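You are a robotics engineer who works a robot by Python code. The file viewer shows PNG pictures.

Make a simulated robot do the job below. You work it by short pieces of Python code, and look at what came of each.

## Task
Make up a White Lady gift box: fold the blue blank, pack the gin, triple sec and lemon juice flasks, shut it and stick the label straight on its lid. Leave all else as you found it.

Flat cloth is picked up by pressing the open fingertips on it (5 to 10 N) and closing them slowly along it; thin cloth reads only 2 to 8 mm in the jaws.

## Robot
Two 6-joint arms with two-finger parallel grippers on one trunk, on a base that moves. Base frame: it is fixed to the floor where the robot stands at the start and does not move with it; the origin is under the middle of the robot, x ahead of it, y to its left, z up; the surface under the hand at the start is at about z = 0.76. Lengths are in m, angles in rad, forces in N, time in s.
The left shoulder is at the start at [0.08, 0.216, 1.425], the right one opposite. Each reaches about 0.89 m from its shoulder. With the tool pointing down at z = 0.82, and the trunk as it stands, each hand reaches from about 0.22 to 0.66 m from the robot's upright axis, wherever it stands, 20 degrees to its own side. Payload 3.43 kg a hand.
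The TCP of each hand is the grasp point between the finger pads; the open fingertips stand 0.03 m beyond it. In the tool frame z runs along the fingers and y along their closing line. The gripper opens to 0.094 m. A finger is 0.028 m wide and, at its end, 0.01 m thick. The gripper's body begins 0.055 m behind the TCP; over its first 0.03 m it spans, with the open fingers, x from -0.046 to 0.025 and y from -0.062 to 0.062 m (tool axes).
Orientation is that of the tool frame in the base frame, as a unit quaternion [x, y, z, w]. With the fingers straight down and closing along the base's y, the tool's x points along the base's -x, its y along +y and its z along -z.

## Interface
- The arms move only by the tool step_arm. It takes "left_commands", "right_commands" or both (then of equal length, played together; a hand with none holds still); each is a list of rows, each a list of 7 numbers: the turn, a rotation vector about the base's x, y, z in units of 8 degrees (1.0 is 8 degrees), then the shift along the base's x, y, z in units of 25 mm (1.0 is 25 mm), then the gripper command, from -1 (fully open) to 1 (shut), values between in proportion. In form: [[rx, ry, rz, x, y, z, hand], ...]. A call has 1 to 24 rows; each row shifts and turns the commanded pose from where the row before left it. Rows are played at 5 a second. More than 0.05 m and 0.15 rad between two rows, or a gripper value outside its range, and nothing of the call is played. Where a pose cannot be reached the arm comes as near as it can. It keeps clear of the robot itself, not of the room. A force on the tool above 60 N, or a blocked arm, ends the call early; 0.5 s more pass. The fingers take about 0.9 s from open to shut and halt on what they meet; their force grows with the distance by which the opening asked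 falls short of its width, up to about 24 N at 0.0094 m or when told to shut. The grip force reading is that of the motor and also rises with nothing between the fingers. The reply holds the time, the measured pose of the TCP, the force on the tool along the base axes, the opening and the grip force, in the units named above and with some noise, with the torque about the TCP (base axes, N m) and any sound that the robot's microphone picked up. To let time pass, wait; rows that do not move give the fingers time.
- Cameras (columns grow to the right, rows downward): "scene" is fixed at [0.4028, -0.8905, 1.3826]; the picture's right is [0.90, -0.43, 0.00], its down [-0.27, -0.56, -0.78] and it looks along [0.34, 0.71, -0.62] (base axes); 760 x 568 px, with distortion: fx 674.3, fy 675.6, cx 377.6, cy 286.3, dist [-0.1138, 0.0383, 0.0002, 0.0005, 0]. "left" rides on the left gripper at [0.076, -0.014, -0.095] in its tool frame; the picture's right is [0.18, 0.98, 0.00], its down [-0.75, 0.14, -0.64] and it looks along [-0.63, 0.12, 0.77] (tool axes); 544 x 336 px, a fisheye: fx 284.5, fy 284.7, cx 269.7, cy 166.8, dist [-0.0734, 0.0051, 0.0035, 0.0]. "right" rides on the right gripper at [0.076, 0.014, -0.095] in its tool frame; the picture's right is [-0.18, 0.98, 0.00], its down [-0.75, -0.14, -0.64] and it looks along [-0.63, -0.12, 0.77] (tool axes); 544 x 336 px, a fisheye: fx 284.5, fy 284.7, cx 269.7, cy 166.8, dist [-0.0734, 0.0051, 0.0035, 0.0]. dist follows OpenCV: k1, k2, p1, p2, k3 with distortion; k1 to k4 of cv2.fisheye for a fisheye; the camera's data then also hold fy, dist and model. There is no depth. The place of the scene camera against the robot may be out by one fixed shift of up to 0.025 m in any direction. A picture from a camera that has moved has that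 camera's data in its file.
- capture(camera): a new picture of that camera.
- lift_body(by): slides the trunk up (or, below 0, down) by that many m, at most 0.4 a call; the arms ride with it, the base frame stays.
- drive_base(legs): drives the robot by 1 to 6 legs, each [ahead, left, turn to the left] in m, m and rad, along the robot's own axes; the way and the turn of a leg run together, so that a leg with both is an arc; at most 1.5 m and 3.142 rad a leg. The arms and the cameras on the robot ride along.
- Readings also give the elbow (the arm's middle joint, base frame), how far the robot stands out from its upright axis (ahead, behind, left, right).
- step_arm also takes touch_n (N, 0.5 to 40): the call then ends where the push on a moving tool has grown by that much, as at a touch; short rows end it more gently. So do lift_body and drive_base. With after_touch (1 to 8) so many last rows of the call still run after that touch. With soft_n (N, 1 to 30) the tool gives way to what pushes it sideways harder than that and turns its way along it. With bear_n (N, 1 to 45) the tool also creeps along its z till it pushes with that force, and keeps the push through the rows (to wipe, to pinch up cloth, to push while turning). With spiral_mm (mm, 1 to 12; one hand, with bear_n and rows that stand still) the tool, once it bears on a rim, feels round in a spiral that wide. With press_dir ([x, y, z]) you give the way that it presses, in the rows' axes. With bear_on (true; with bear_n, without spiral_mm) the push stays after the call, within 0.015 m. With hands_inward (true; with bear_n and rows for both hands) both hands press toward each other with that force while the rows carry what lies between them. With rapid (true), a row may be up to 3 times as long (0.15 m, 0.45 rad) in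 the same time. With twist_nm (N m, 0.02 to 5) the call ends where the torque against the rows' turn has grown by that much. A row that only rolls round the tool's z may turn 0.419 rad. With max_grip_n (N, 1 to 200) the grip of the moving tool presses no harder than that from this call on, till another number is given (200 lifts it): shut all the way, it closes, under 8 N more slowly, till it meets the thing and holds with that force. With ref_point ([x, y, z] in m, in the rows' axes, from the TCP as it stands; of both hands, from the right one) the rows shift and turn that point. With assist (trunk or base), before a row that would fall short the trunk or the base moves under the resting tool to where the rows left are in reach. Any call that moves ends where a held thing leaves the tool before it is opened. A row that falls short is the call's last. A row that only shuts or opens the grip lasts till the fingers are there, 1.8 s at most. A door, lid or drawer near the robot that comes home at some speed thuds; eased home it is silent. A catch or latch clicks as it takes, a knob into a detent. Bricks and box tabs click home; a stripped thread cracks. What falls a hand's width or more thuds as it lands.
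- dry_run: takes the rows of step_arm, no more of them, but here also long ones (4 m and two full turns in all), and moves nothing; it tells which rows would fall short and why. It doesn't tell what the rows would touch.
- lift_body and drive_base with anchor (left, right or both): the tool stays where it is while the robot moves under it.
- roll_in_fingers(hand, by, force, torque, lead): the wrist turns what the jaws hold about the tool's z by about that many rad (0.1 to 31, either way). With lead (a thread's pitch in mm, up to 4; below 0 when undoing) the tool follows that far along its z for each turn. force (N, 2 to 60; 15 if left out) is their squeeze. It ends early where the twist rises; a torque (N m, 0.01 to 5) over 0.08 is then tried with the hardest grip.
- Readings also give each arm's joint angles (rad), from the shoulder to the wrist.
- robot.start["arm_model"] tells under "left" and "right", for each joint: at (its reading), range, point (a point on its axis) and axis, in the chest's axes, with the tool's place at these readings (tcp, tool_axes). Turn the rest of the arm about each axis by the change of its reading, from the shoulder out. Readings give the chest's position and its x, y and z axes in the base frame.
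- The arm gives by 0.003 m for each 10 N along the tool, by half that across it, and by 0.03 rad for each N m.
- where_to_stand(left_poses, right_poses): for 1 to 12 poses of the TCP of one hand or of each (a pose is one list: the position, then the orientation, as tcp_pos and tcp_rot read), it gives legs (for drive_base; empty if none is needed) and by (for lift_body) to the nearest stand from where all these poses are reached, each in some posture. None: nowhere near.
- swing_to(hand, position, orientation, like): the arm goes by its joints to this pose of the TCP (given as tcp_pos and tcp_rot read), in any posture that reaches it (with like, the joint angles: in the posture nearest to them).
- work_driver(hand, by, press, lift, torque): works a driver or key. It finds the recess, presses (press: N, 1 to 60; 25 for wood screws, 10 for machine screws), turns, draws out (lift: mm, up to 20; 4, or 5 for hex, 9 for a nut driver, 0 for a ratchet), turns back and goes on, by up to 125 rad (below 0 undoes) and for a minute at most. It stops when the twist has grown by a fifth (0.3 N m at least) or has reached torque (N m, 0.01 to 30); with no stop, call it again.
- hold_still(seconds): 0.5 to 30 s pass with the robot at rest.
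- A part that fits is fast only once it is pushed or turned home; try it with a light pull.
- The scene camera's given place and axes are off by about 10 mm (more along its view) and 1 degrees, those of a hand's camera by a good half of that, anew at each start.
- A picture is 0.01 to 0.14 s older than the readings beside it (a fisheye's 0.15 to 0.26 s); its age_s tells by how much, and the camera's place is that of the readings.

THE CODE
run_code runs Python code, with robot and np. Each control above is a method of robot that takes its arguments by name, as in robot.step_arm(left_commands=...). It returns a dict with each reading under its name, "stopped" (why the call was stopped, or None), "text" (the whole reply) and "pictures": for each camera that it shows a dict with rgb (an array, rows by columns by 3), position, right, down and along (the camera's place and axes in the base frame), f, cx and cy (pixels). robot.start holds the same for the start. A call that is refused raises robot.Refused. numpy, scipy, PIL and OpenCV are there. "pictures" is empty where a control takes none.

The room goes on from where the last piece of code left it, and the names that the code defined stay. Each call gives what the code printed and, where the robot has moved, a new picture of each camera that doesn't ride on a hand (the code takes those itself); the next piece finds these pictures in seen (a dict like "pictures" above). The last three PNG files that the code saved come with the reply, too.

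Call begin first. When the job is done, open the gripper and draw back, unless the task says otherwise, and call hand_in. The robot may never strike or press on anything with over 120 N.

Request:
begin()

```text
The code runs in /workdir/runs/start0.
clock: 0.0
left_tcp_pos: [0.495, 0.2515, 0.9265]
left_tcp_rot: [0.0, 1.0, 0.0, -0.001]
left_wrist_force: [-0.1, 0.3, -0.3]
left_ft_torque: [0.0, 0.02, -0.03]
left_finger_gap: 0.0942
left_finger_force: 0.1
left_joint angles: [0.087, 0.18, 0.0, 1.693, 0.0, -1.871, -0.087]
left_elbow: [0.1813, 0.2247, 1.0752]
right_tcp_pos: [0.4535, -0.1868, 0.964]
right_tcp_rot: [0.0, 1.0, 0.0, 0.001]
right_wrist_force: [0.3, 0.6, 0.3]
right_ft_torque: [0.02, -0.02, -0.02]
right_finger_gap: 0.094
right_finger_force: 0.1
right_joint angles: [-0.077, 0.094, 0.0, 1.918, 0.0, -2.011, 0.077]
right_elbow: [0.1498, -0.2087, 1.067]
trunk travel left (down, up): [-0.756, 0.084]
robot x, y, heading: [-0.0012, 0.0018, -0.005]
stands out: [0.54, 0.332, 0.314, 0.304]
chest position: [0.0001, -0.0013, 1.4249]
chest axes: [[1.0, 0.0, -0.0002], [0.0, 1.0, 0.0], [0.0002, 0.0, 1.0]]
at 0 s; pictures: scene
```

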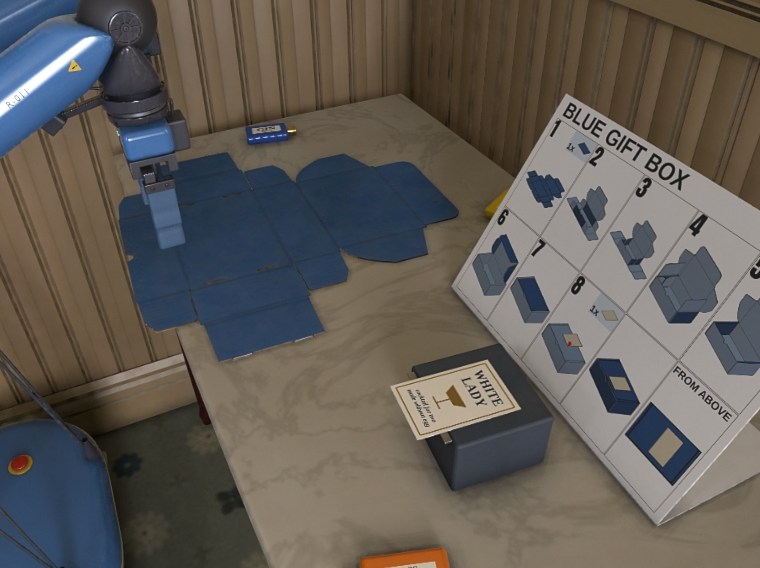

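```python
from PIL import Image
import numpy as np, cv2, os
def save(p,name,scale=1):
    im=Image.fromarray(p['rgb'].astype(np.uint8))
    if scale!=1: im=im.resize((int(im.width*scale),int(im.height*scale)),Image.LANCZOS)
    im.save(name)
r=robot.capture(camera='left'); print(r['text']); pl=r['pictures']['left']; save(pl,'l.png',2)
r=robot.capture(camera='right'); pr=r['pictures']['right']; save(pr,'r.png',2)
ps=robot.start['pictures']['scene']
save(ps,'s.png',2)
for k,v in pl.items():
    if k!='rgb': print(k,v)
for k,v in ps.items():
    if k!='rgb': print(k,v)
print(robot.start['arm_model'])
print(robot.start.keys())
```

```text
taken
position [0.4173 0.2382 1.0226]
right [-1.844e-01  9.828e-01  2.000e-04]
down [0.7548 0.1416 0.6406]
along [ 0.6295  0.1184 -0.7679]
f 284.5
cx 269.7
cy 166.8
fy 284.7
dist [-0.0734  0.0051  0.0035  0.    ]
model fisheye
age_s 0.207
position [ 0.4028 -0.8905  1.3826]
right [ 0.9032 -0.4293  0.    ]
down [-0.2671 -0.5621 -0.7828]
along [ 0.336   0.707  -0.6223]
f 674.3
cx 377.6
cy 286.3
fy 675.6
dist [-0.1138  0.0383  0.0002  0.0005  0.    ]
model radial
age_s 0.094
{'left': {'at': [0.08744, 0.17959, 0.0, 1.6921, 0.0, -1.87152, -0.08744], 'range': [[-1.8675, 1.8675], [-1.15192, 2.16421], [0.0, 0.0], [0.03491, 2.56563], [-2.86234, 2.86234], [-2.00713, 2.00713], [-3.00197, 3.00197]], 'point': [[0.0797, 0.2156, 0.1021], [0.0797, 0.2156, 0.0002], [0.0991, 0.2173, -0.1067], [0.1805, 0.2244, -0.3498], [0.2881, 0.2339, -0.355], [0.4936, 0.2519, -0.2909], [0.4936, 0.2519, -0.3609]], 'axis': [[-0.0002, 0.0, 1.0], [0.0873, -0.9962, 0.0], [0.0, 0.0, 0.0], [0.0873, -0.9962, 0.0], [-0.9514, -0.0834, -0.2966], [0.0873, -0.9962, 0.0], [-0.0003, -0.0001, 1.0]], 'slides': [False, False, False, False, False, False, False], 'tcp': [0.4936, 0.2519, -0.4959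], 'tool_axes': [[-1.0, 0.0, -0.0003], [0.0, 1.0, 0.0001], [0.0003, 0.0001, -1.0]]}, 'right': {'at': [-0.07767, 0.09355, 0.0, 1.91777, 0.0, -2.0101, 0.07749], 'range': [[-1.8675, 1.8675], [-1.15192, 2.16421], [0.0, 0.0], [0.03491, 2.56563], [-2.86234, 2.86234], [-2.00713, 2.00713], [-3.00197, 3.00197]], 'point': [[0.0797, -0.2156, 0.1021], [0.0797, -0.2156, 0.0002], [0.0899, -0.2149, -0.108], [0.1503, -0.2102, -0.3572], [0.2577, -0.2018, -0.3473], [0.4524, -0.1867, -0.2552], [0.4525, -0.1867, -0.3252]], 'axis': [[0.0002, 0.0, -1.0], [0.0775, -0.997, 0.0], [0.0, 0.0, 0.0], [0.0775, -0.997, 0.0], [0.9017, 0.0701, 0.4266], [0.0775, -0.997, 0.0001], [0.0015, 0.0, -1.0]], 'slides': [False, False, False, False, False, False, False], 'tcp': [0.4527, -0.1867, -0.4602], 'tool_axes': [[-1.0, 0.0, -0.0015], [0.0, 1.0, 0.0], [0.0015, 0.0, -1.0]]}}
dict_keys(['stopped', 'text', 'clock', 'left_tcp_pos', 'left_tcp_rot', 'left_wrist_force', 'left_ft_torque', 'left_finger_gap', 'left_finger_force', 'left_joint angles', 'left_elbow', 'right_tcp_pos', 'right_tcp_rot', 'right_wrist_force', 'right_ft_torque', 'right_finger_gap', 'right_finger_force', 'right_joint angles', 'right_elbow', 'trunk travel left (down, up)', 'robot x, y, heading', 'stands out', 'chest position', 'chest axes', 'pictures', 'arm_model'])
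at 0 s; pictures: l.png, r.png, s.png
```

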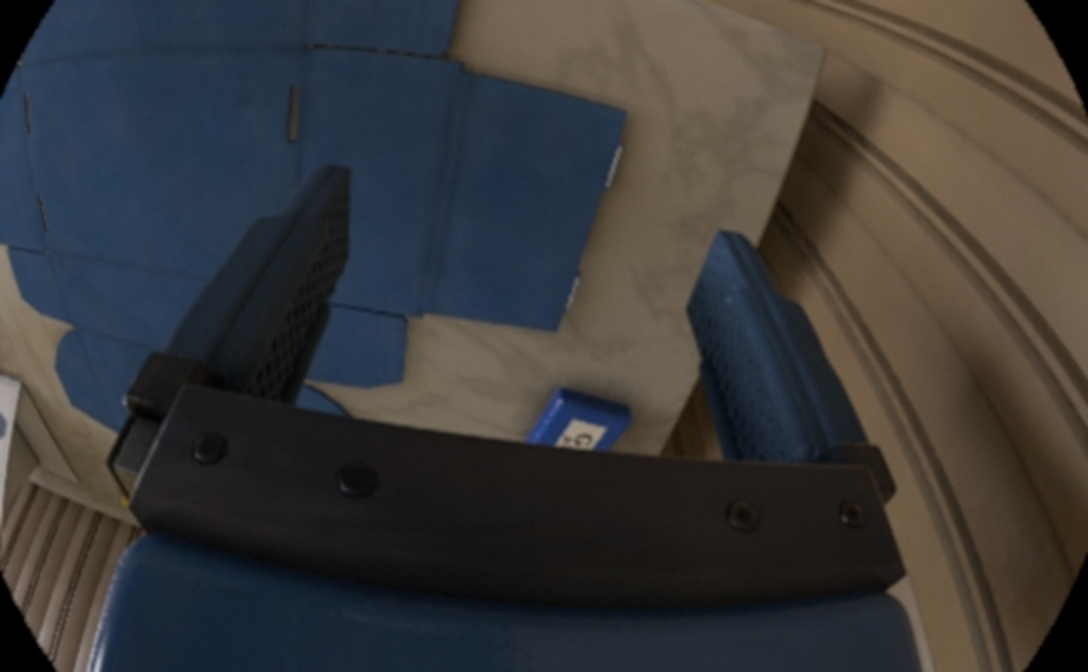

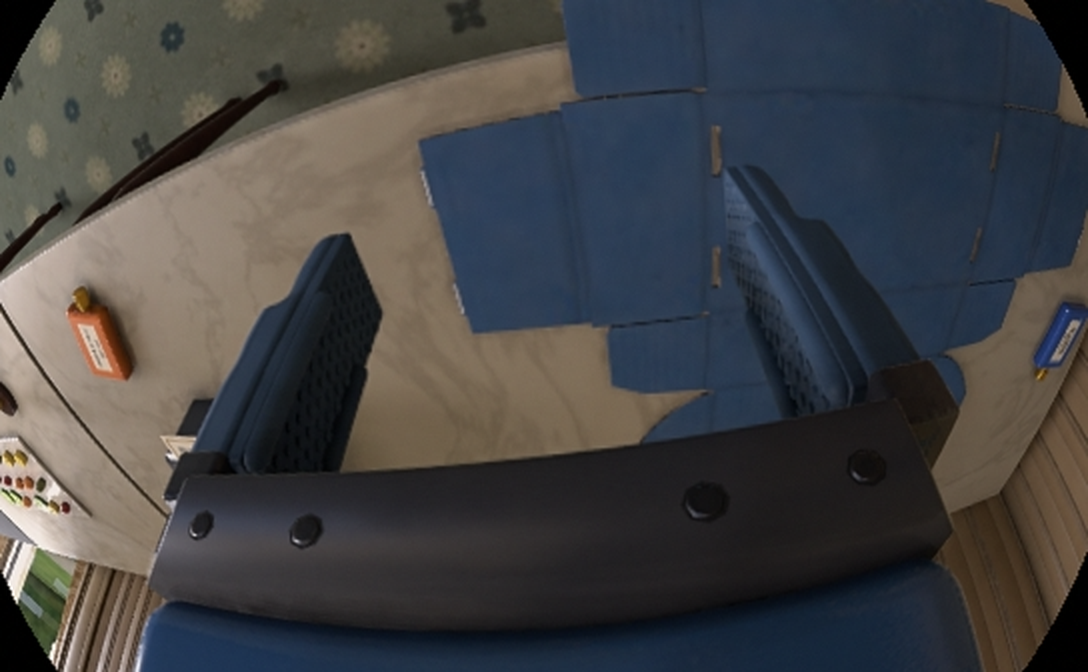

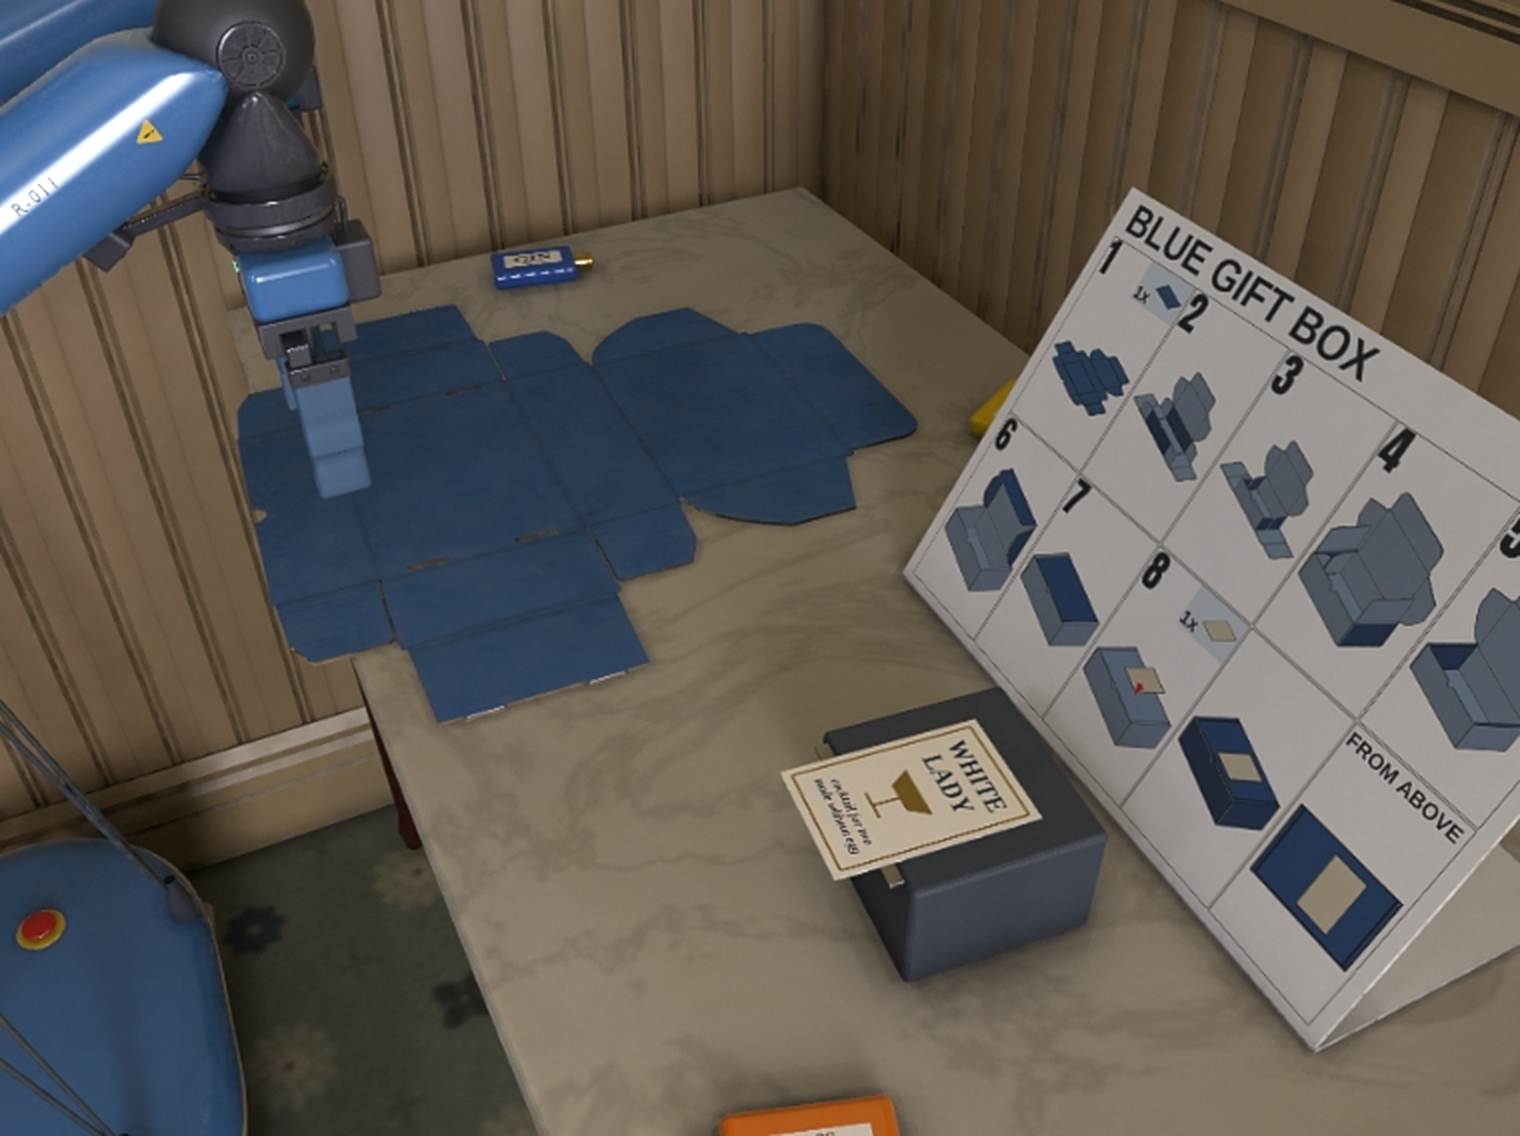

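```python
from scipy.spatial.transform import Rotation as R
def cam_R(p): return np.array([p['right'],p['down'],p['along']],float).T
def ray(p,uv):
    uv=np.array(uv,float).reshape(-1,1,2)
    K=np.array([[p['f'],0,p['cx']],[0,p['fy'],p['cy']],[0,0,1]])
    if p['model']=='fisheye':
        x=(uv[:,0,0]-p['cx'])/p['f']; y=(uv[:,0,1]-p['cy'])/p['fy']
        td=np.hypot(x,y); th=td.copy(); k=np.array(p['dist'])
        for i in range(20):
            f=th*(1+k[0]*th**2+k[1]*th**4+k[2]*th**6+k[3]*th**8)-td
            df=1+3*k[0]*th**2+5*k[1]*th**4+7*k[2]*th**6+9*k[3]*th**8
            th-=f/df
        s=np.sin(th)/np.maximum(td,1e-9)
        d=np.c_[x*s,y*s,np.cos(th)]
    else:
        n=cv2.undistortPointsIter(uv,K,np.array(p['dist'],float),None,None,(cv2.TERM_CRITERIA_COUNT,30,0))[:,0]
        d=np.c_[n,np.ones(len(n))]
        d/=np.linalg.norm(d,axis=1)[:,None]
    return d@cam_R(p).T
def onz(p,uv,z):
    d=ray(p,uv); o=np.array(p['position'],float)
    t=(z-o[2])/d[:,2]
    return o+d*t[:,None]
def proj(p,P):
    P=np.array(P,float).reshape(-1,3)
    c=(P-np.array(p['position']))@cam_R(p)
    k=np.array(p['dist'])
    if p['model']=='fisheye':
        r=np.hypot(c[:,0],c[:,1]); th=np.arctan2(r,c[:,2])
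        td=th*(1+k[0]*th**2+k[1]*th**4+k[2]*th**6+k[3]*th**8)
        s=td/np.maximum(r,1e-9)
        return np.c_[c[:,0]*s*p['f']+p['cx'],c[:,1]*s*p['fy']+p['cy']]
    x=c[:,0]/c[:,2]; y=c[:,1]/c[:,2]; r2=x*x+y*y
    rad=1+k[0]*r2+k[1]*r2*r2+k[4]*r2**3
    xd=x*rad+2*k[2]*x*y+k[3]*(r2+2*x*x); yd=y*rad+k[2]*(r2+2*y*y)+2*k[3]*x*y
    return np.c_[xd*p['f']+p['cx'],yd*p['fy']+p['cy']]
def crop(p,box,name,scale=4):
    im=Image.fromarray(p['rgb'].astype(np.uint8)).crop(box)
    im=im.resize((int(im.width*scale),int(im.height*scale)),Image.BICUBIC); im.save(name)
def ortho(p,z,xr,yr,res=0.001,name=None,grid=0.05,gain=1.0):
    # top view: up = +x, left = +y
    xs=np.arange(xr[1],xr[0],-res); ys=np.arange(yr[1],yr[0],-res)
    X,Y=np.meshgrid(xs,ys,indexing='ij')
    P=np.c_[X.ravel(),Y.ravel(),np.full(X.size,z)]
    uv=proj(p,P).astype(np.float32)
    c=(P-np.array(p['position']))@cam_R(p)
    uv[c[:,2]<0.0]=-10
    im=cv2.remap(np.ascontiguousarray(p['rgb']).astype(np.uint8),uv[:,0].reshape(X.shape),uv[:,1].reshape(X.shape),cv2.INTER_CUBIC)
    im=np.clip(im.astype(float)*gain,0,255).astype(np.uint8)
    if grid:
        ov=im.copy()
        for x in np.arange(np.ceil(xr[0]/grid)*grid,xr[1],grid):
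            i=int(round((xr[1]-x)/res)); cv2.line(ov,(0,i),(im.shape[1],i),(255,255,0),1)
        for y in np.arange(np.ceil(yr[0]/grid)*grid,yr[1],grid):
            j=int(round((yr[1]-y)/res)); cv2.line(ov,(j,0),(j,im.shape[0]),(255,255,0),1)
        im=cv2.addWeighted(im,0.75,ov,0.25,0)
        for x in np.arange(np.ceil(xr[0]/grid)*grid,xr[1],grid):
            i=int(round((xr[1]-x)/res)); cv2.putText(im,'%.2f'%x,(2,i-2),0,0.4,(255,255,0),1)
        for y in np.arange(np.ceil(yr[0]/grid)*grid,yr[1],grid):
            j=int(round((yr[1]-y)/res)); cv2.putText(im,'%.2f'%y,(j+2,12),0,0.4,(255,255,0),1)
    if name: Image.fromarray(im).save(name)
    return im
crop(ps,(440,80,760,320),'a.png',4.5)
crop(ps,(440,220,760,530),'b.png',4.5)
ortho(ps,0.76,(0.25,1.05),(-0.7,0.55),0.001,'c.png',gain=1.4)
```

```text
at 0 s; pictures: a.png, b.png, c.png
```

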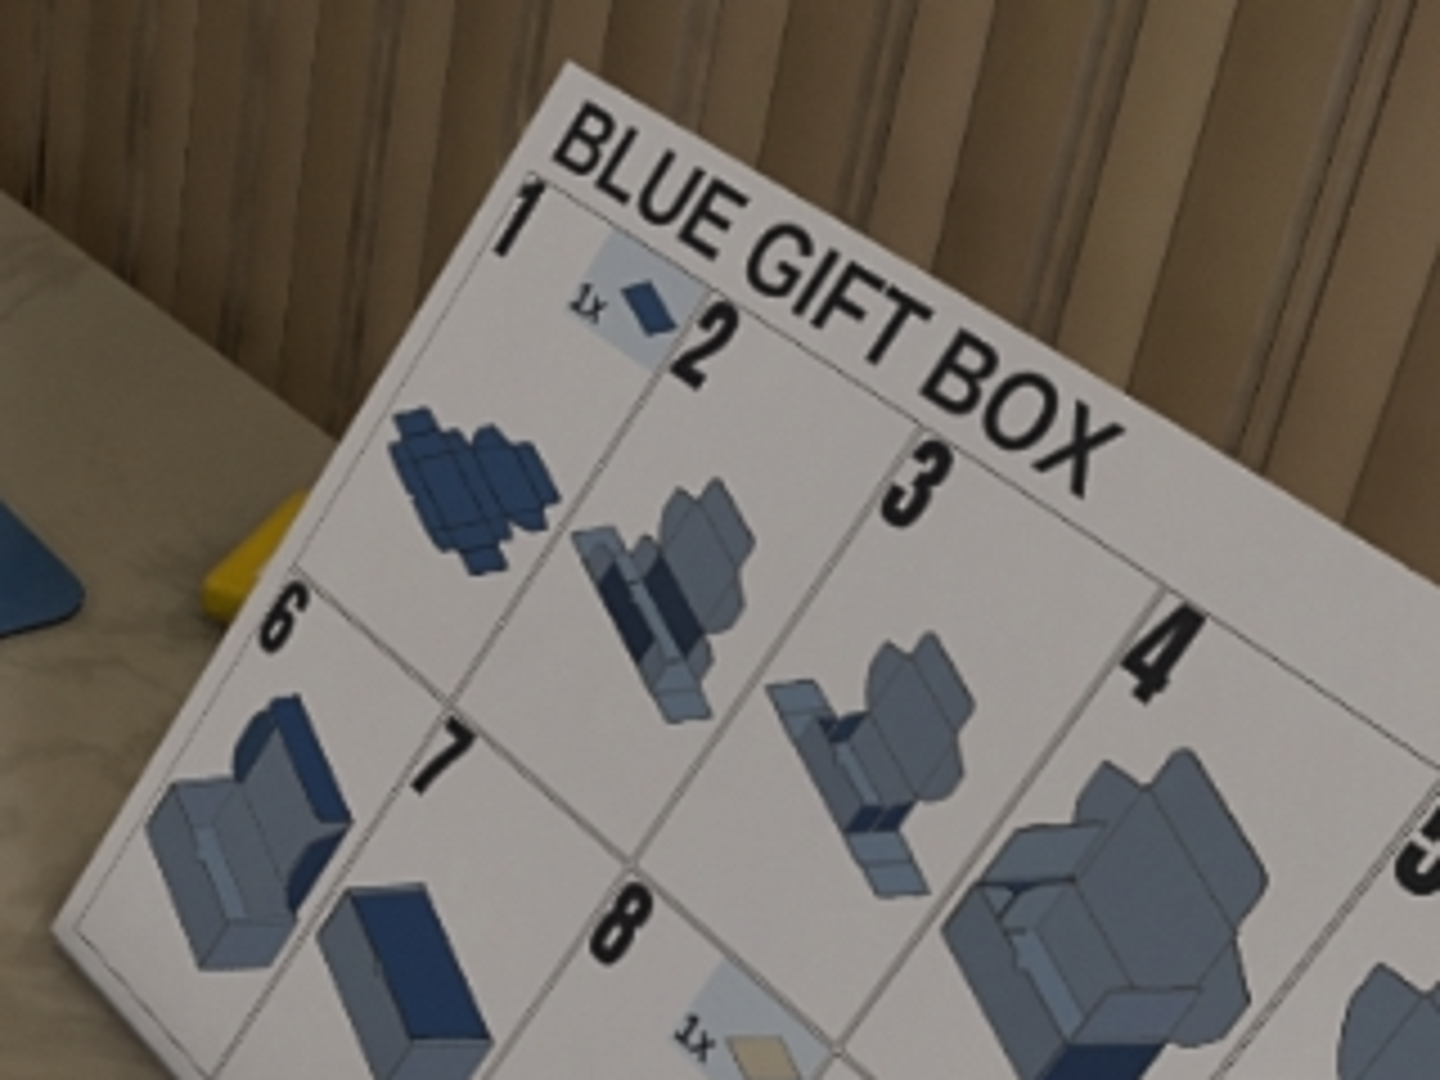

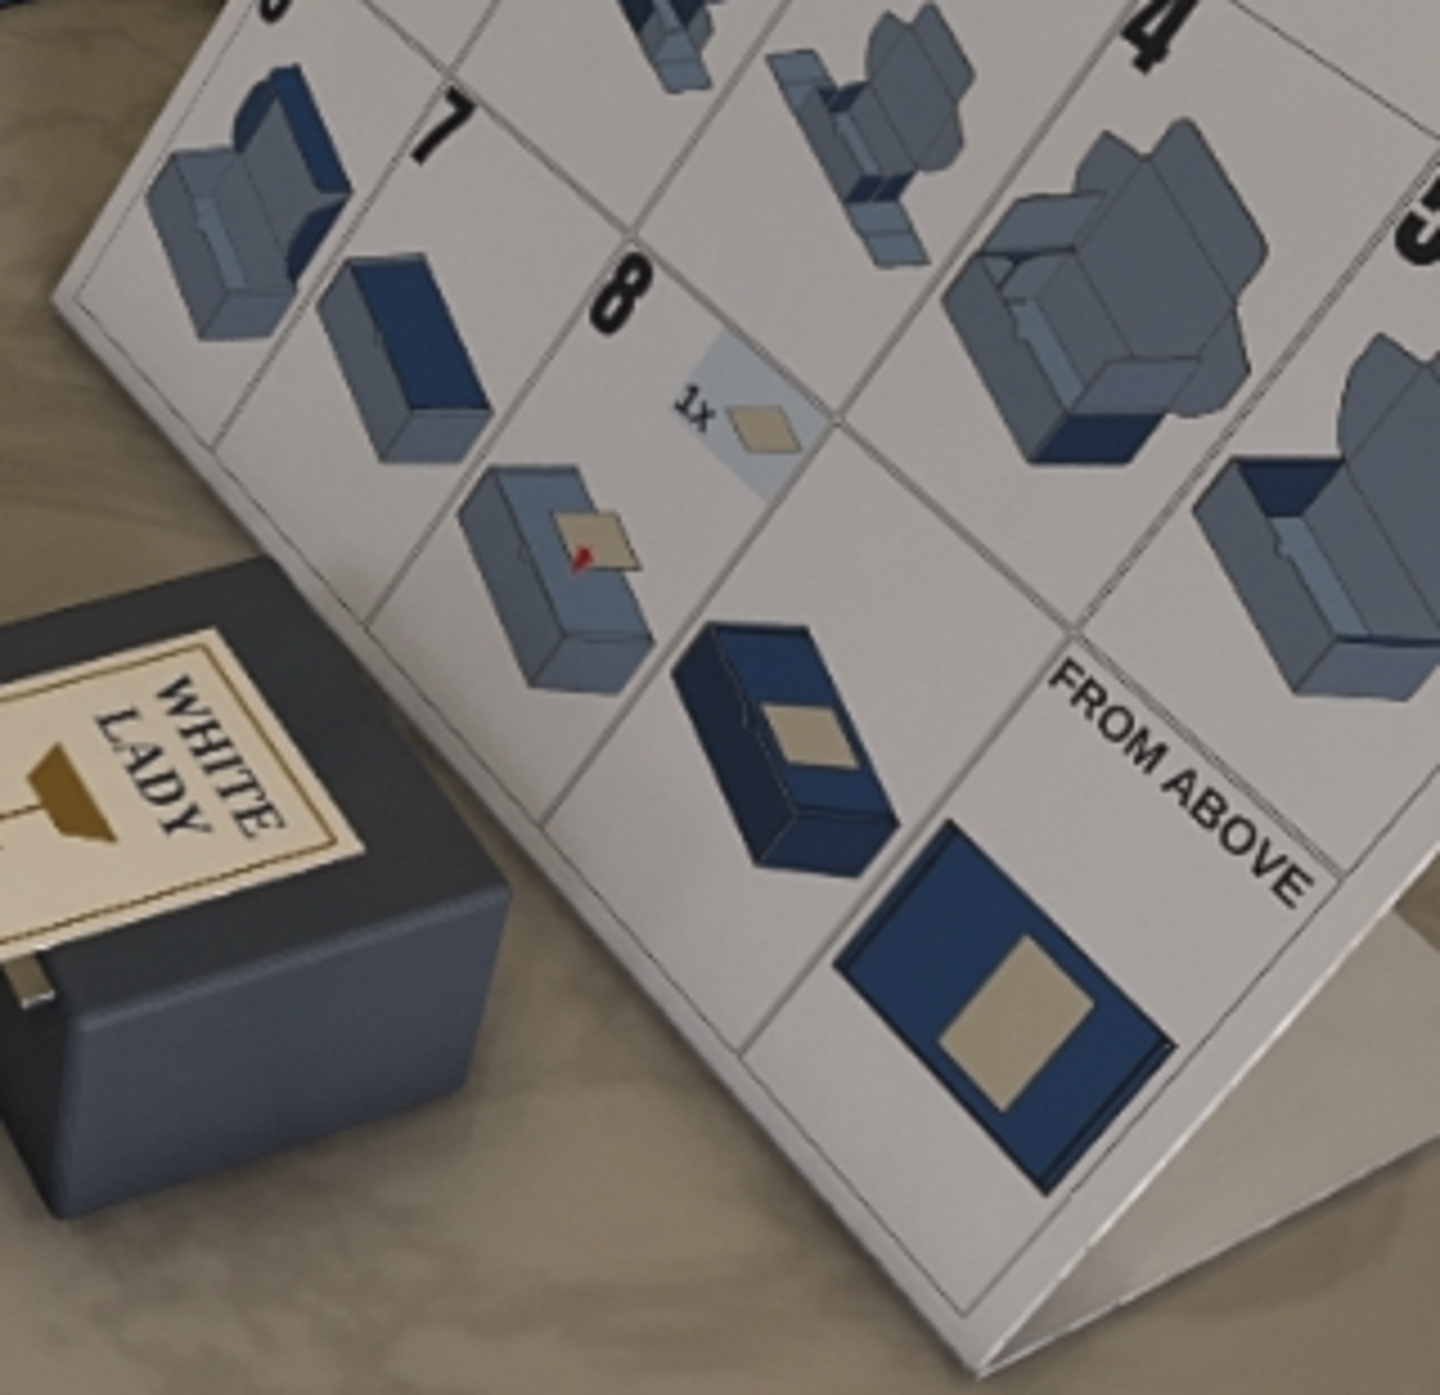

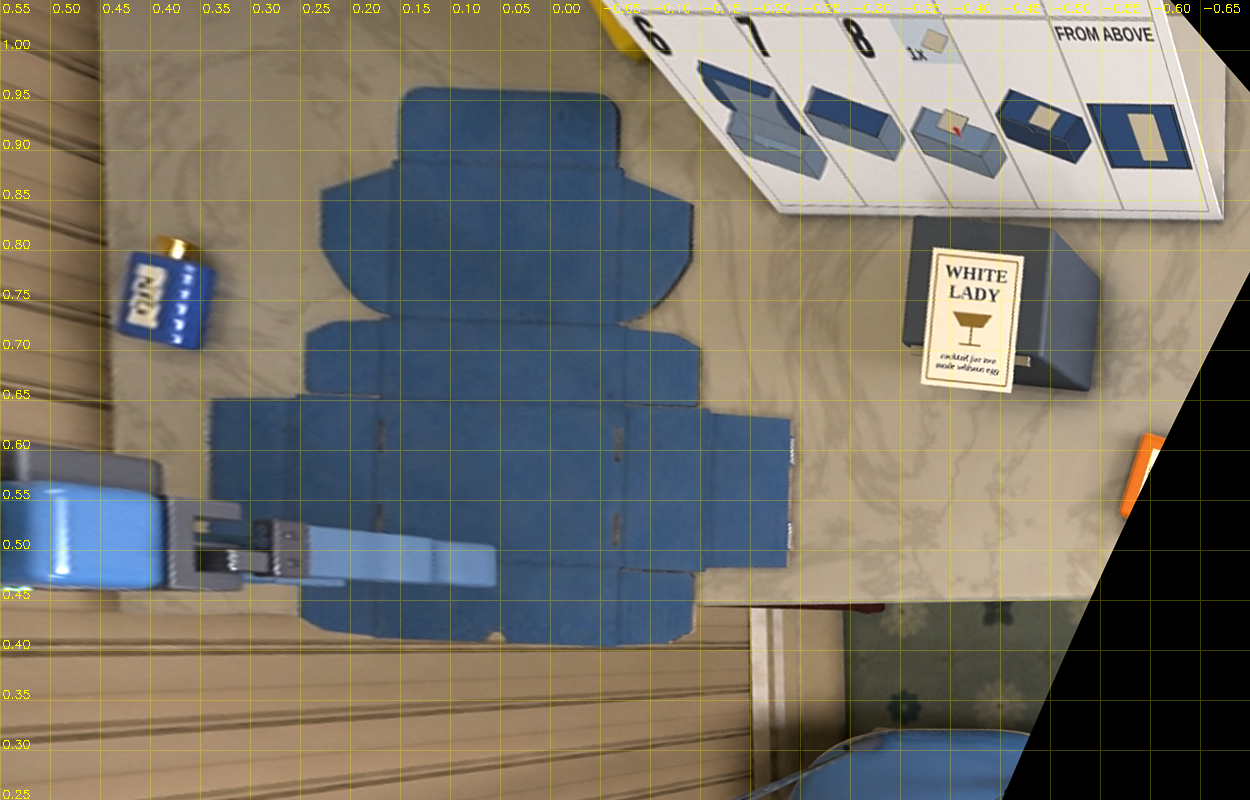

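```python
S={}
G={'left':-1.0,'right':-1.0}
def upd(r):
    for k,v in r.items():
        if k not in('pictures',): S[k]=v
    return r
upd(robot.start)
def pos(h): return np.array(S[h+'_tcp_pos'],float)
def rot(h): return R.from_quat(S[h+'_tcp_rot'])
def frc(h): return np.array(S[h+'_wrist_force'],float)
R0=R.from_quat([0,1,0,0])
def ori(yaw=0,pitch=0,roll=0):
    # degrees. start: fingers down closing along y. roll: fingertips swing to +y ; pitch: fingertips swing to +x; yaw applied FIRST about tool axis
    return R.from_euler('x',roll,degrees=True)*R.from_euler('y',-pitch,degrees=True)*R.from_euler('z',yaw,degrees=True)*R0
def ori_zy(z,y):
    z=np.array(z,float); z/=np.linalg.norm(z); y=np.array(y,float); y-=z*(y@z); y/=np.linalg.norm(y)
    return R.from_matrix(np.c_[np.cross(y,z),y,z])
def gv(gap): return float(np.clip(1-2*gap/0.094,-1,1))
def st(hs=('left','right')):
    for h in hs:
        M=rot(h).as_matrix()
        print(h,'p',np.round(pos(h),4),'z',np.round(M[:,2],2),'y',np.round(M[:,1],2),'F',S[h+'_wrist_force'],'gap',S[h+'_finger_gap'],'gf',S[h+'_finger_force'],'q',np.round(S[h+'_joint angles'],2))
def snd(r):
    for l in r['text'].split('\n'):
        k=l.split(':')[0]
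        if k not in robot.start.keys(): print('  >>',l)
def rows_for(p0,r0,way,g0,step=0.02,rstep=0.1):
    # way: list of (p,r,g[,n])
    rows=[];p=np.array(p0,float);r=r0;g=g0
    for w in way:
        p1=p if w[0] is None else np.array(w[0],float); r1=r if w[1] is None else w[1]; g1=g if (len(w)<3 or w[2] is None) else w[2]
        dv=(r1*r.inv()).as_rotvec(); dp=p1-p
        n=max(1,int(np.ceil(np.linalg.norm(dp)/step-1e-6)),int(np.ceil(np.linalg.norm(dv)/rstep-1e-6)))
        if len(w)>3: n=max(n,w[3])
        for i in range(n): rows.append([*(dv/n/np.radians(8)),*(dp/n/0.025),g1])
        p,r,g=p1,r1,g1
    return [[float(x) for x in row] for row in rows]
def play(L=None,Rr=None,quiet=False,**kw):
    n=max(len(L or []),len(Rr or []))
    if L is not None: L=L+[[0]*6+[L[-1][6] if L else G['left']]]*(n-len(L))
    if Rr is not None: Rr=Rr+[[0]*6+[Rr[-1][6] if Rr else G['right']]]*(n-len(Rr))
    for i in range(0,n,24):
        a={}
        if L is not None: a['left_commands']=L[i:i+24]; 
        if Rr is not None: a['right_commands']=Rr[i:i+24]; 
        r=upd(robot.step_arm(**a,**kw))
        if L is not None: G['left']=a['left_commands'][-1][6]
        if Rr is not None: G['right']=a['right_commands'][-1][6]
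        if not quiet: snd(r)
        if r['stopped']:
            if not quiet: print('STOPPED',r['stopped'])
            break
    return r
def path(h,way,step=0.02,rstep=0.1,**kw):
    rows=rows_for(pos(h),rot(h),way,G[h],step,rstep)
    return play(L=rows,**kw) if h=='left' else play(Rr=rows,**kw)
def mv(h,p=None,r=None,g=None,step=0.03,rstep=0.12,**kw): return path(h,[(p,r,g)],step,rstep,**kw)
def rel(h,d,g=None,step=0.02,**kw): return path(h,[(pos(h)+np.array(d),None,g)],step,**kw)
def dry(h,way,step=0.04,rstep=0.14):
    rows=rows_for(pos(h),rot(h),way,G[h],10,10) 
    r=robot.dry_run(**{h+'_commands':rows}); print(r['text']); return r
def cap(c):
    r=robot.capture(camera=c); return r['pictures'][c]
def show(c,name=None,scale=2,gain=1.3):
    p=cap(c); im=np.clip(p['rgb'].astype(float)*gain,0,255).astype(np.uint8)
    if c!='scene': im=im[::-1,::-1]
    im=Image.fromarray(im); im=im.resize((int(im.width*scale),int(im.height*scale)),Image.BICUBIC); im.save(name or c+'.png'); return p
dry('right',[((0.55,-0.43,1.05),ori(pitch=30))])
```

```text
every row is in reach
at 0 s; pictures: scene
```

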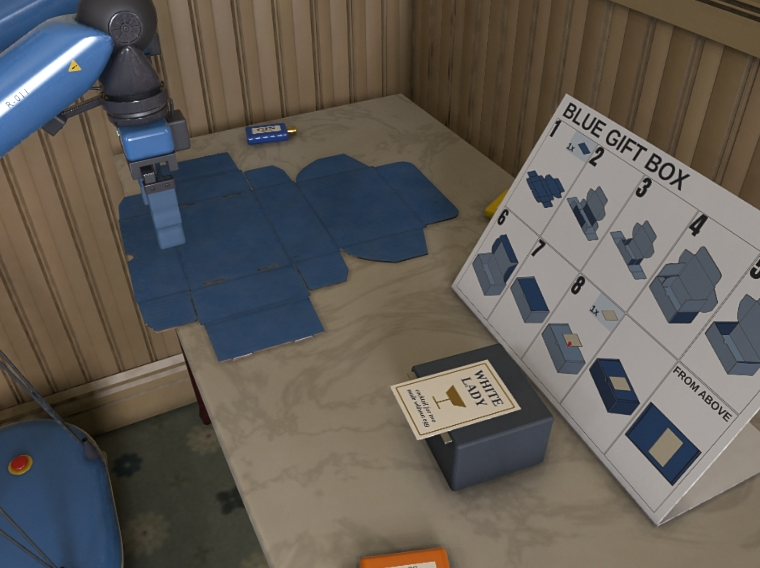

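```python
r=mv('right',(0.62,-0.43,1.08),ori(pitch=35)); st(); print(r['text'])
pb=show('right')
r=mv('left',(0.62,0.12,1.10),ori(pitch=10)); st()
pl=show('left')
```

```text
>> right joints allow a turn about the tool's z of: [3.316, -2.618]
left p [0.4951 0.2516 0.9262] z [-0.  0. -1.] y [0. 1. 0.] F [0.8, -0.3, 0.0] gap 0.0942 gf 0.1 q [ 0.09  0.18  0.    1.69  0.   -1.87 -0.09]
right p [ 0.6187 -0.4305  1.0801] z [ 0.57  0.   -0.82] y [-0.  1. -0.] F [0.2, -0.5, 0.8] gap 0.094 gf 0.2 q [ 0.47  0.43  0.    1.7   0.26 -1.58 -0.4 ]
clock: 2.9
left_tcp_pos: [0.4951, 0.2516, 0.9262]
left_tcp_rot: [0.0, 1.0, 0.0, -0.001]
left_wrist_force: [0.8, -0.3, 0.0]
left_ft_torque: [-0.02, 0.01, 0.05]
left_finger_gap: 0.0942
left_finger_force: 0.1
left_joint angles: [0.087, 0.18, 0.0, 1.691, 0.0, -1.871, -0.087]
left_elbow: [0.1813, 0.2247, 1.0752]
right_tcp_pos: [0.6187, -0.4305, 1.0801]
right_tcp_rot: [-0.002, 0.954, 0.0, 0.299]
right_wrist_force: [0.2, -0.5, 0.8]
right_ft_torque: [0.02, 0.03, 0.02]
right_finger_gap: 0.094
right_finger_force: 0.2
right_joint angles: [0.473, 0.433, 0.0, 1.702, 0.264, -1.583, -0.396]
right_elbow: [0.2464, -0.304, 1.1117]
right joints allow a turn about the tool's z of: [3.316, -2.618]
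trunk travel left (down, up): [-0.756, 0.084]
robot x, y, heading: [-0.0012, 0.0018, -0.005]
stands out: [0.648, 0.332, 0.314, 0.493]
chest position: [-0.0001, -0.0011, 1.4249]
chest axes: [[1.0, 0.0, 0.0], [0.0, 1.0, -0.0001], [0.0, 0.0001, 1.0]]
  >> left hand out of reach, approached as far as the arm can: row 8 (row 8: joint 5 at its end (1 is at the shoulder); short by 0.019 m and 0.0 rad)
  >> left joints allow a turn about the tool's z of: [3.142, -2.793]
left p [0.5972 0.1445 1.067 ] z [ 0.15  0.   -0.99] y [-0.  1.  0.] F [-0.1, 0.7, -0.2] gap 0.0942 gf 0.1 q [-0.15  0.5   0.    1.65 -0.02 -2.01  0.14]
right p [ 0.6187 -0.4303  1.0797] z [ 0.57  0.   -0.82] y [-0.  1. -0.] F [-0.4, 0.0, 0.2] gap 0.094 gf 0.1 q [ 0.47  0.43  0.    1.7   0.26 -1.58 -0.4 ]
at 5 s; pictures: scene, right.png, left.png
```

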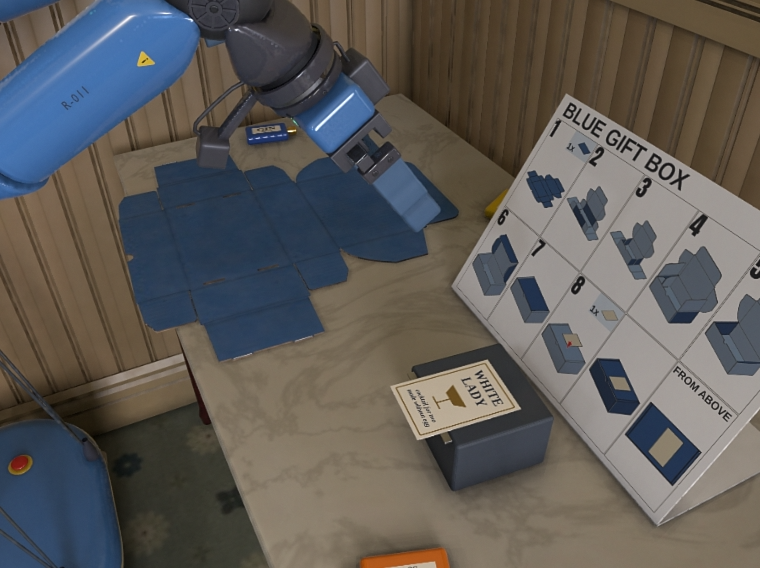

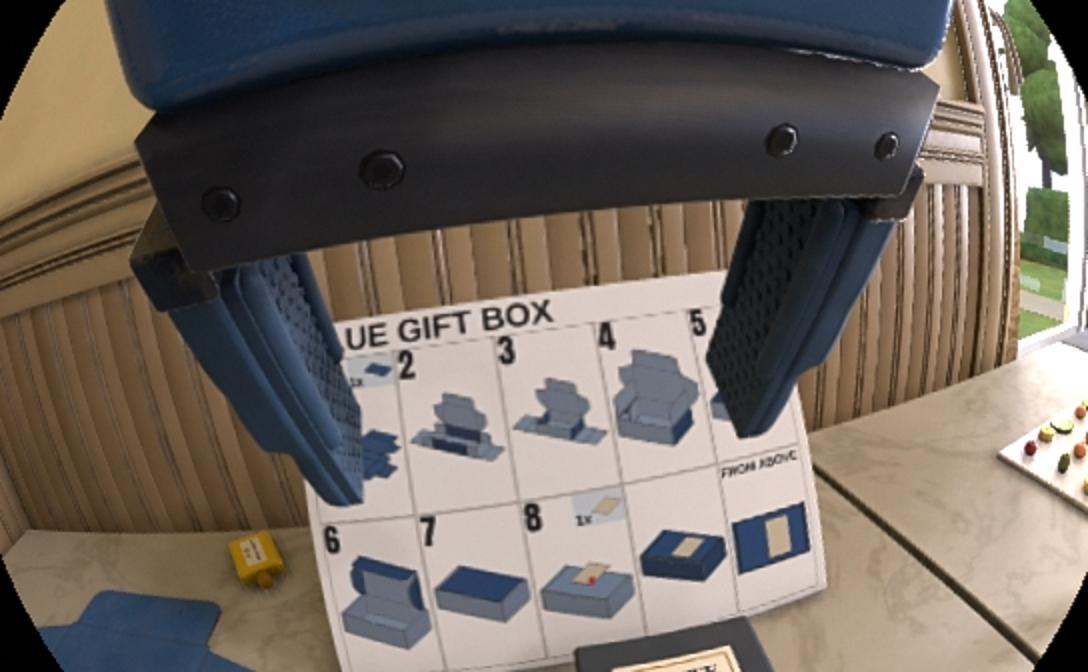

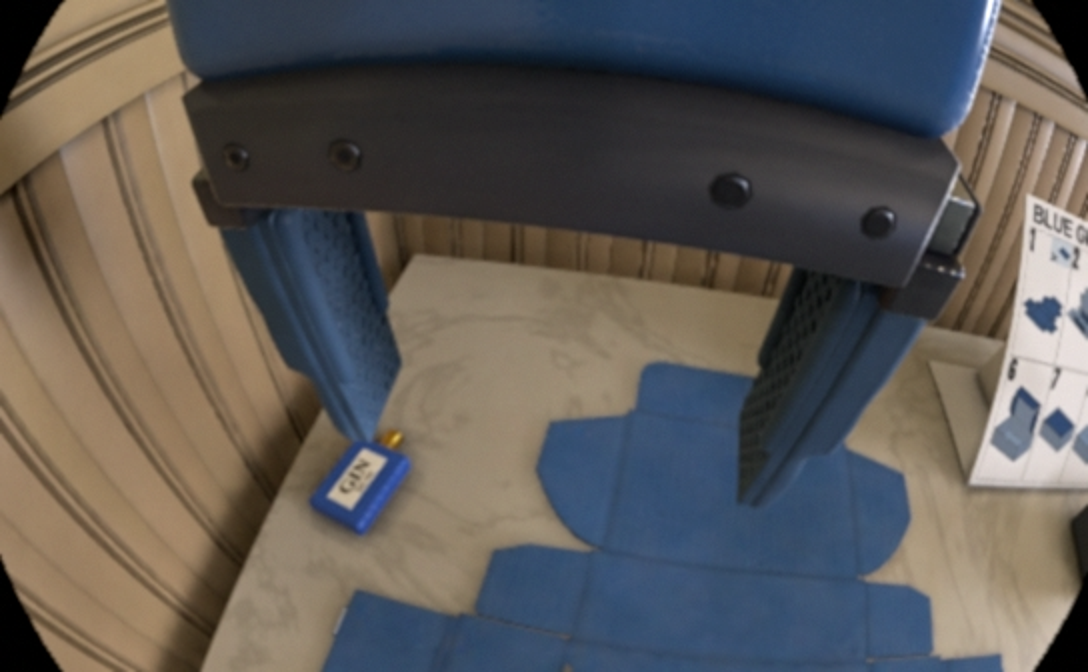

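```python
r=mv('right',(0.76,-0.52,0.99),ori(pitch=30)); st(['right'])
pb1=show('right','b1.png',2.5,1.1)
r=mv('right',(0.76,-0.36,0.99),ori(pitch=35)); st(['right'])
pb2=show('right','b2.png',2.5,1.1)
r=mv('right',(0.78,-0.50,1.07),ori(pitch=42)); st(['right'])
pb3=show('right','b3.png',2.5,1.1)
```

```text
>> right hand out of reach, approached as far as the arm can: row 7 (row 7: the arm is stretched; short by 0.016 m and 0.0 rad)
  >> right joints allow a turn about the tool's z of: [3.665, -2.269]
right p [ 0.7475 -0.512   0.9983] z [ 0.51 -0.01 -0.86] y [ 0.01  1.   -0.  ] F [-1.0, 0.2, 0.4] gap 0.094 gf 0.1 q [ 0.48  1.13  0.    0.14  0.33 -0.81 -0.65]
  >> right joints allow a turn about the tool's z of: [3.316, -2.618]
right p [ 0.7607 -0.3606  0.9883] z [ 0.57  0.   -0.82] y [0. 1. 0.] F [0.4, 0.2, 1.2] gap 0.094 gf 0.0 q [ 0.25  0.7   0.    0.93  0.16 -1.05 -0.29]
  >> right joints allow a turn about the tool's z of: [3.491, -2.443]
right p [ 0.7806 -0.4971  1.071 ] z [ 0.67  0.   -0.74] y [-0.  1. -0.] F [-0.5, -0.3, -0.4] gap 0.094 gf 0.1 q [ 0.46  0.92  0.    0.74  0.37 -1.   -0.56]
at 11 s; pictures: scene, b1.png, b2.png, b3.png
```

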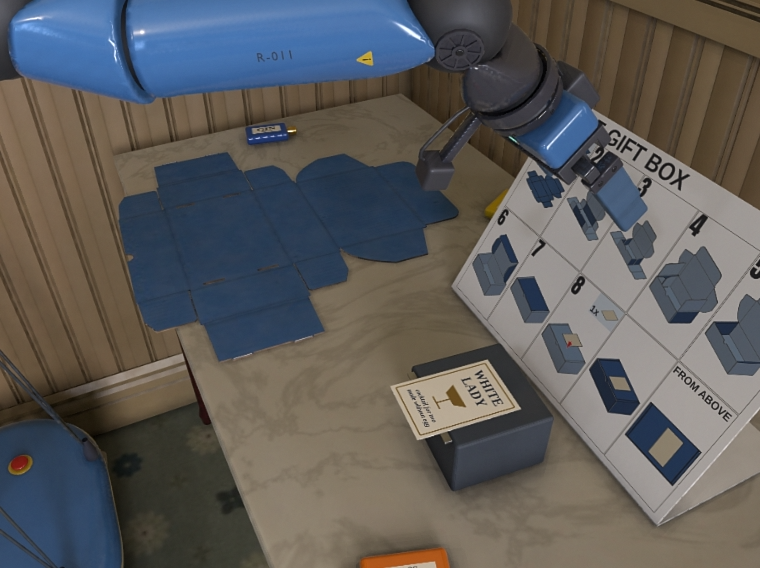

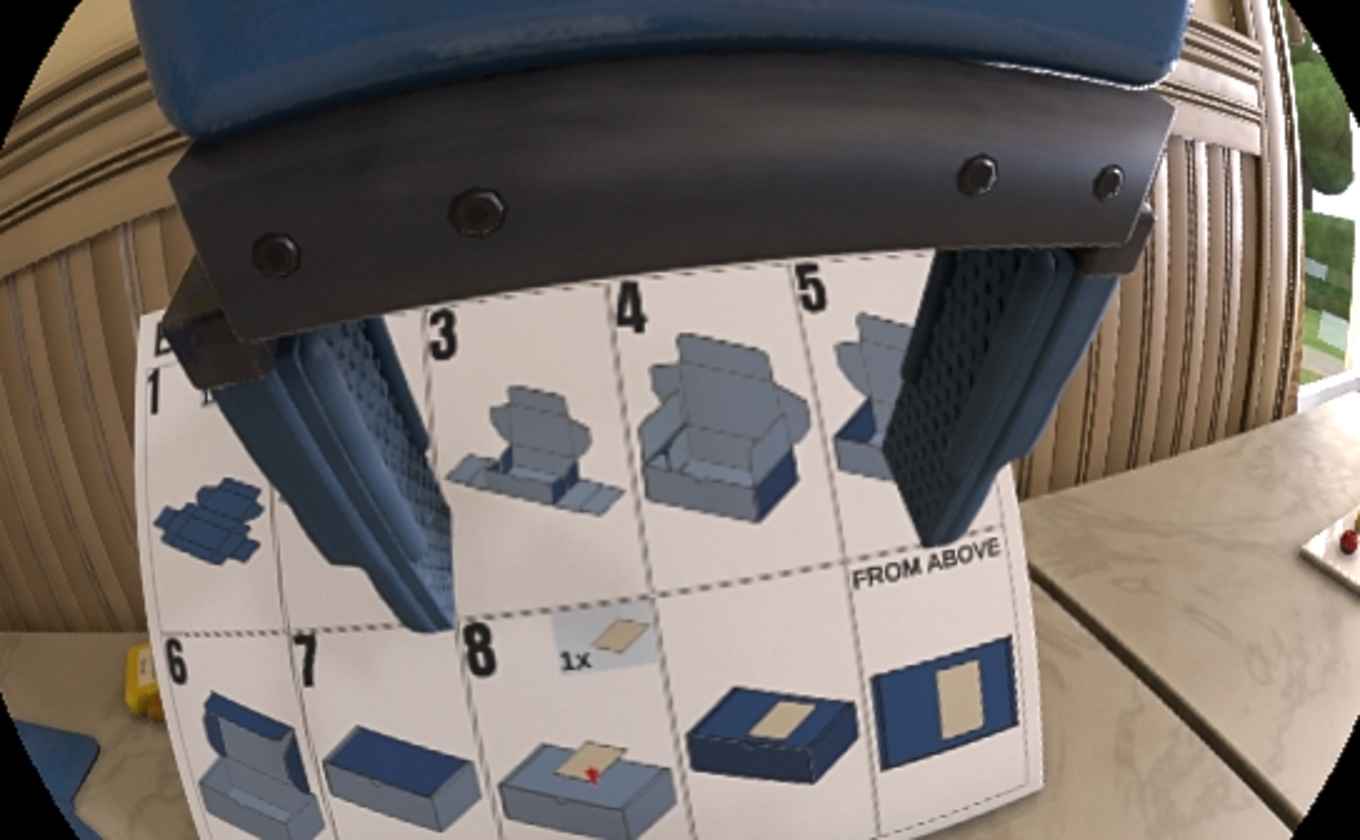

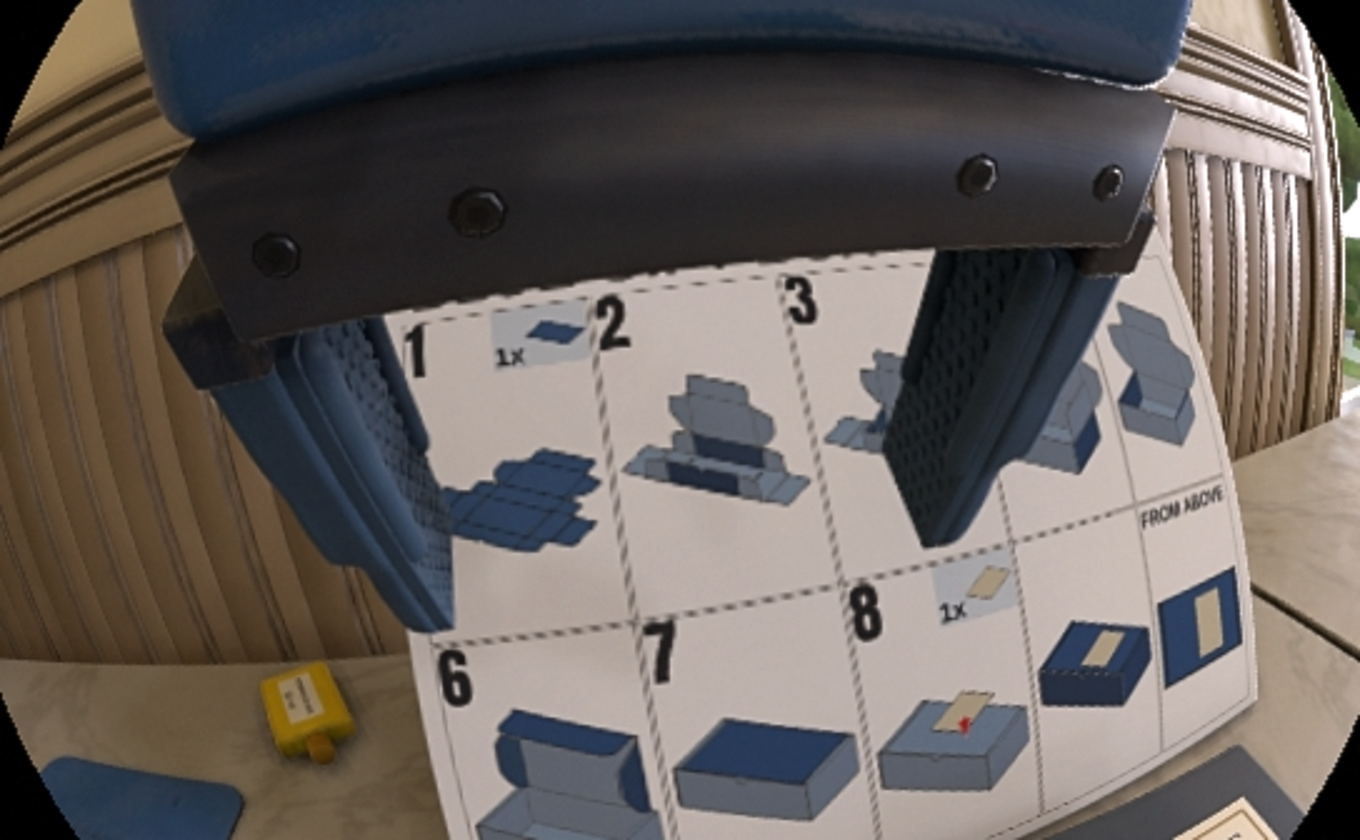

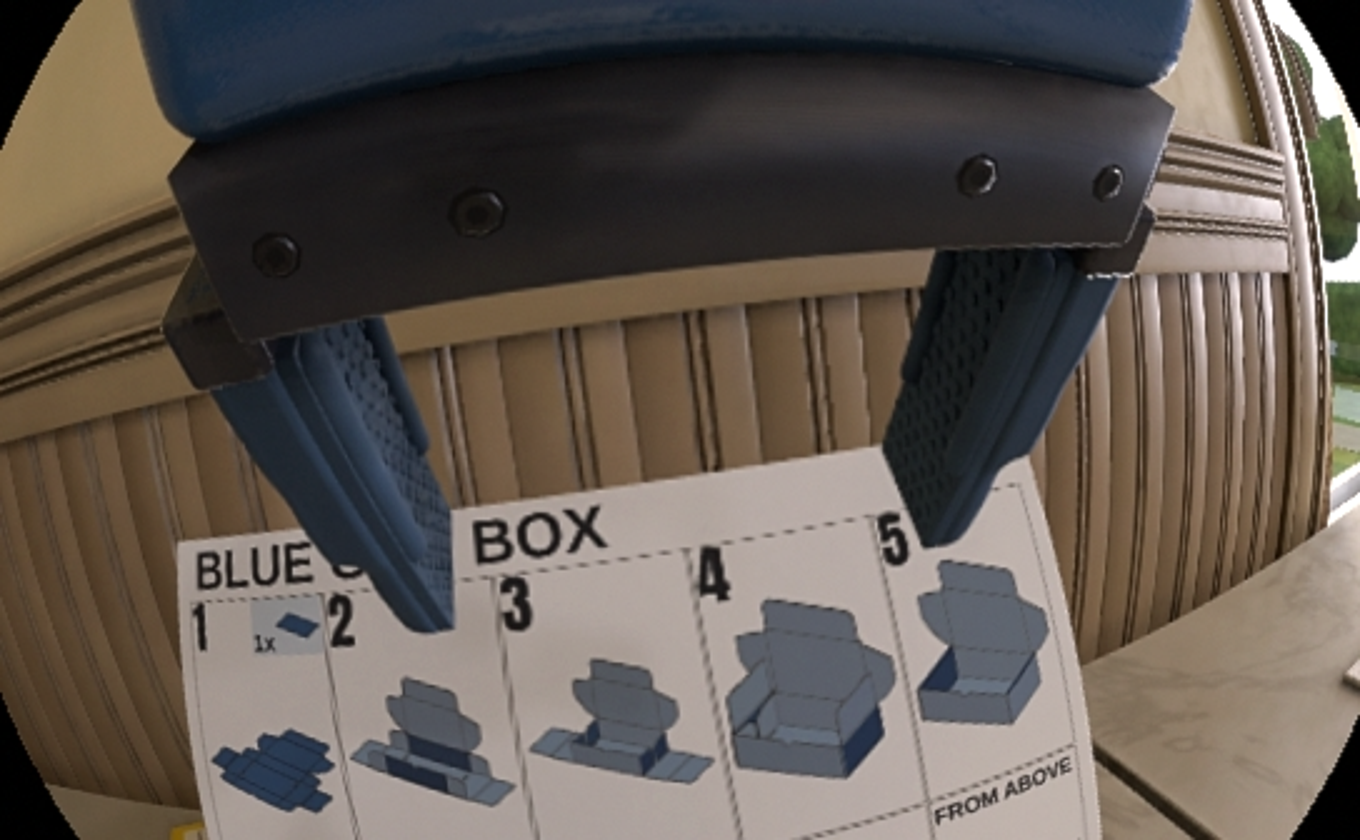

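```python
def norm_xy(p,uv):
    d=ray(p,uv)@cam_R(p); return d[:,:2]/d[:,2:]
bx=np.array([(948,820),(1175,1045),(1047,1195),(835,963)])/4.5+[440,220]
lb=np.array([(1027,933),(1094,1003),(1003,1112),(938,1040)])/4.5+[440,220]
H=cv2.getPerspectiveTransform(norm_xy(ps,bx).astype(np.float32),np.float32([[0,0],[1,0],[1,1],[0,1]]))
print(cv2.perspectiveTransform(norm_xy(ps,lb).reshape(-1,1,2),H))
r=mv('right',(0.62,-0.30,1.02),ori(pitch=20))
r=mv('right',(0.52,-0.12,0.97),ori(pitch=0)); 
r=mv('left',(0.52,0.22,0.97),ori(pitch=0)); st()
pr=cap('right'); pl=cap('left')
ortho(pr,0.762,(0.35,0.85),(-0.35,0.25),0.0005,'a.png',gain=1.5)
ortho(pl,0.762,(0.35,0.85),(-0.1,0.5),0.0005,'b.png',gain=1.5)
```

```text
[[[0.43629587 0.12955624]]

 [[0.73578918 0.13926275]]

 [[0.7358863  0.8751079 ]]

 [[0.43202911 0.86882545]]]
  >> right joints allow a turn about the tool's z of: [3.142, -2.793]
  >> right joints allow a turn about the tool's z of: [2.793, -3.142]
  >> left joints allow a turn about the tool's z of: [2.967, -2.967]
left p [0.5205 0.2192 0.9688] z [ 0. -0. -1.] y [ 0.  1. -0.] F [0.3, -0.1, 0.1] gap 0.0942 gf 0.1 q [ 0.01  0.27  0.    1.69  0.   -1.96 -0.01]
right p [ 0.5205 -0.1229  0.9698] z [-0.  0. -1.] y [0. 1. 0.] F [-0.1, 0.4, 0.4] gap 0.094 gf 0.0 q [-0.21  0.3   0.    1.66  0.   -1.95  0.21]
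at 17 s; pictures: scene, a.png, b.png
```

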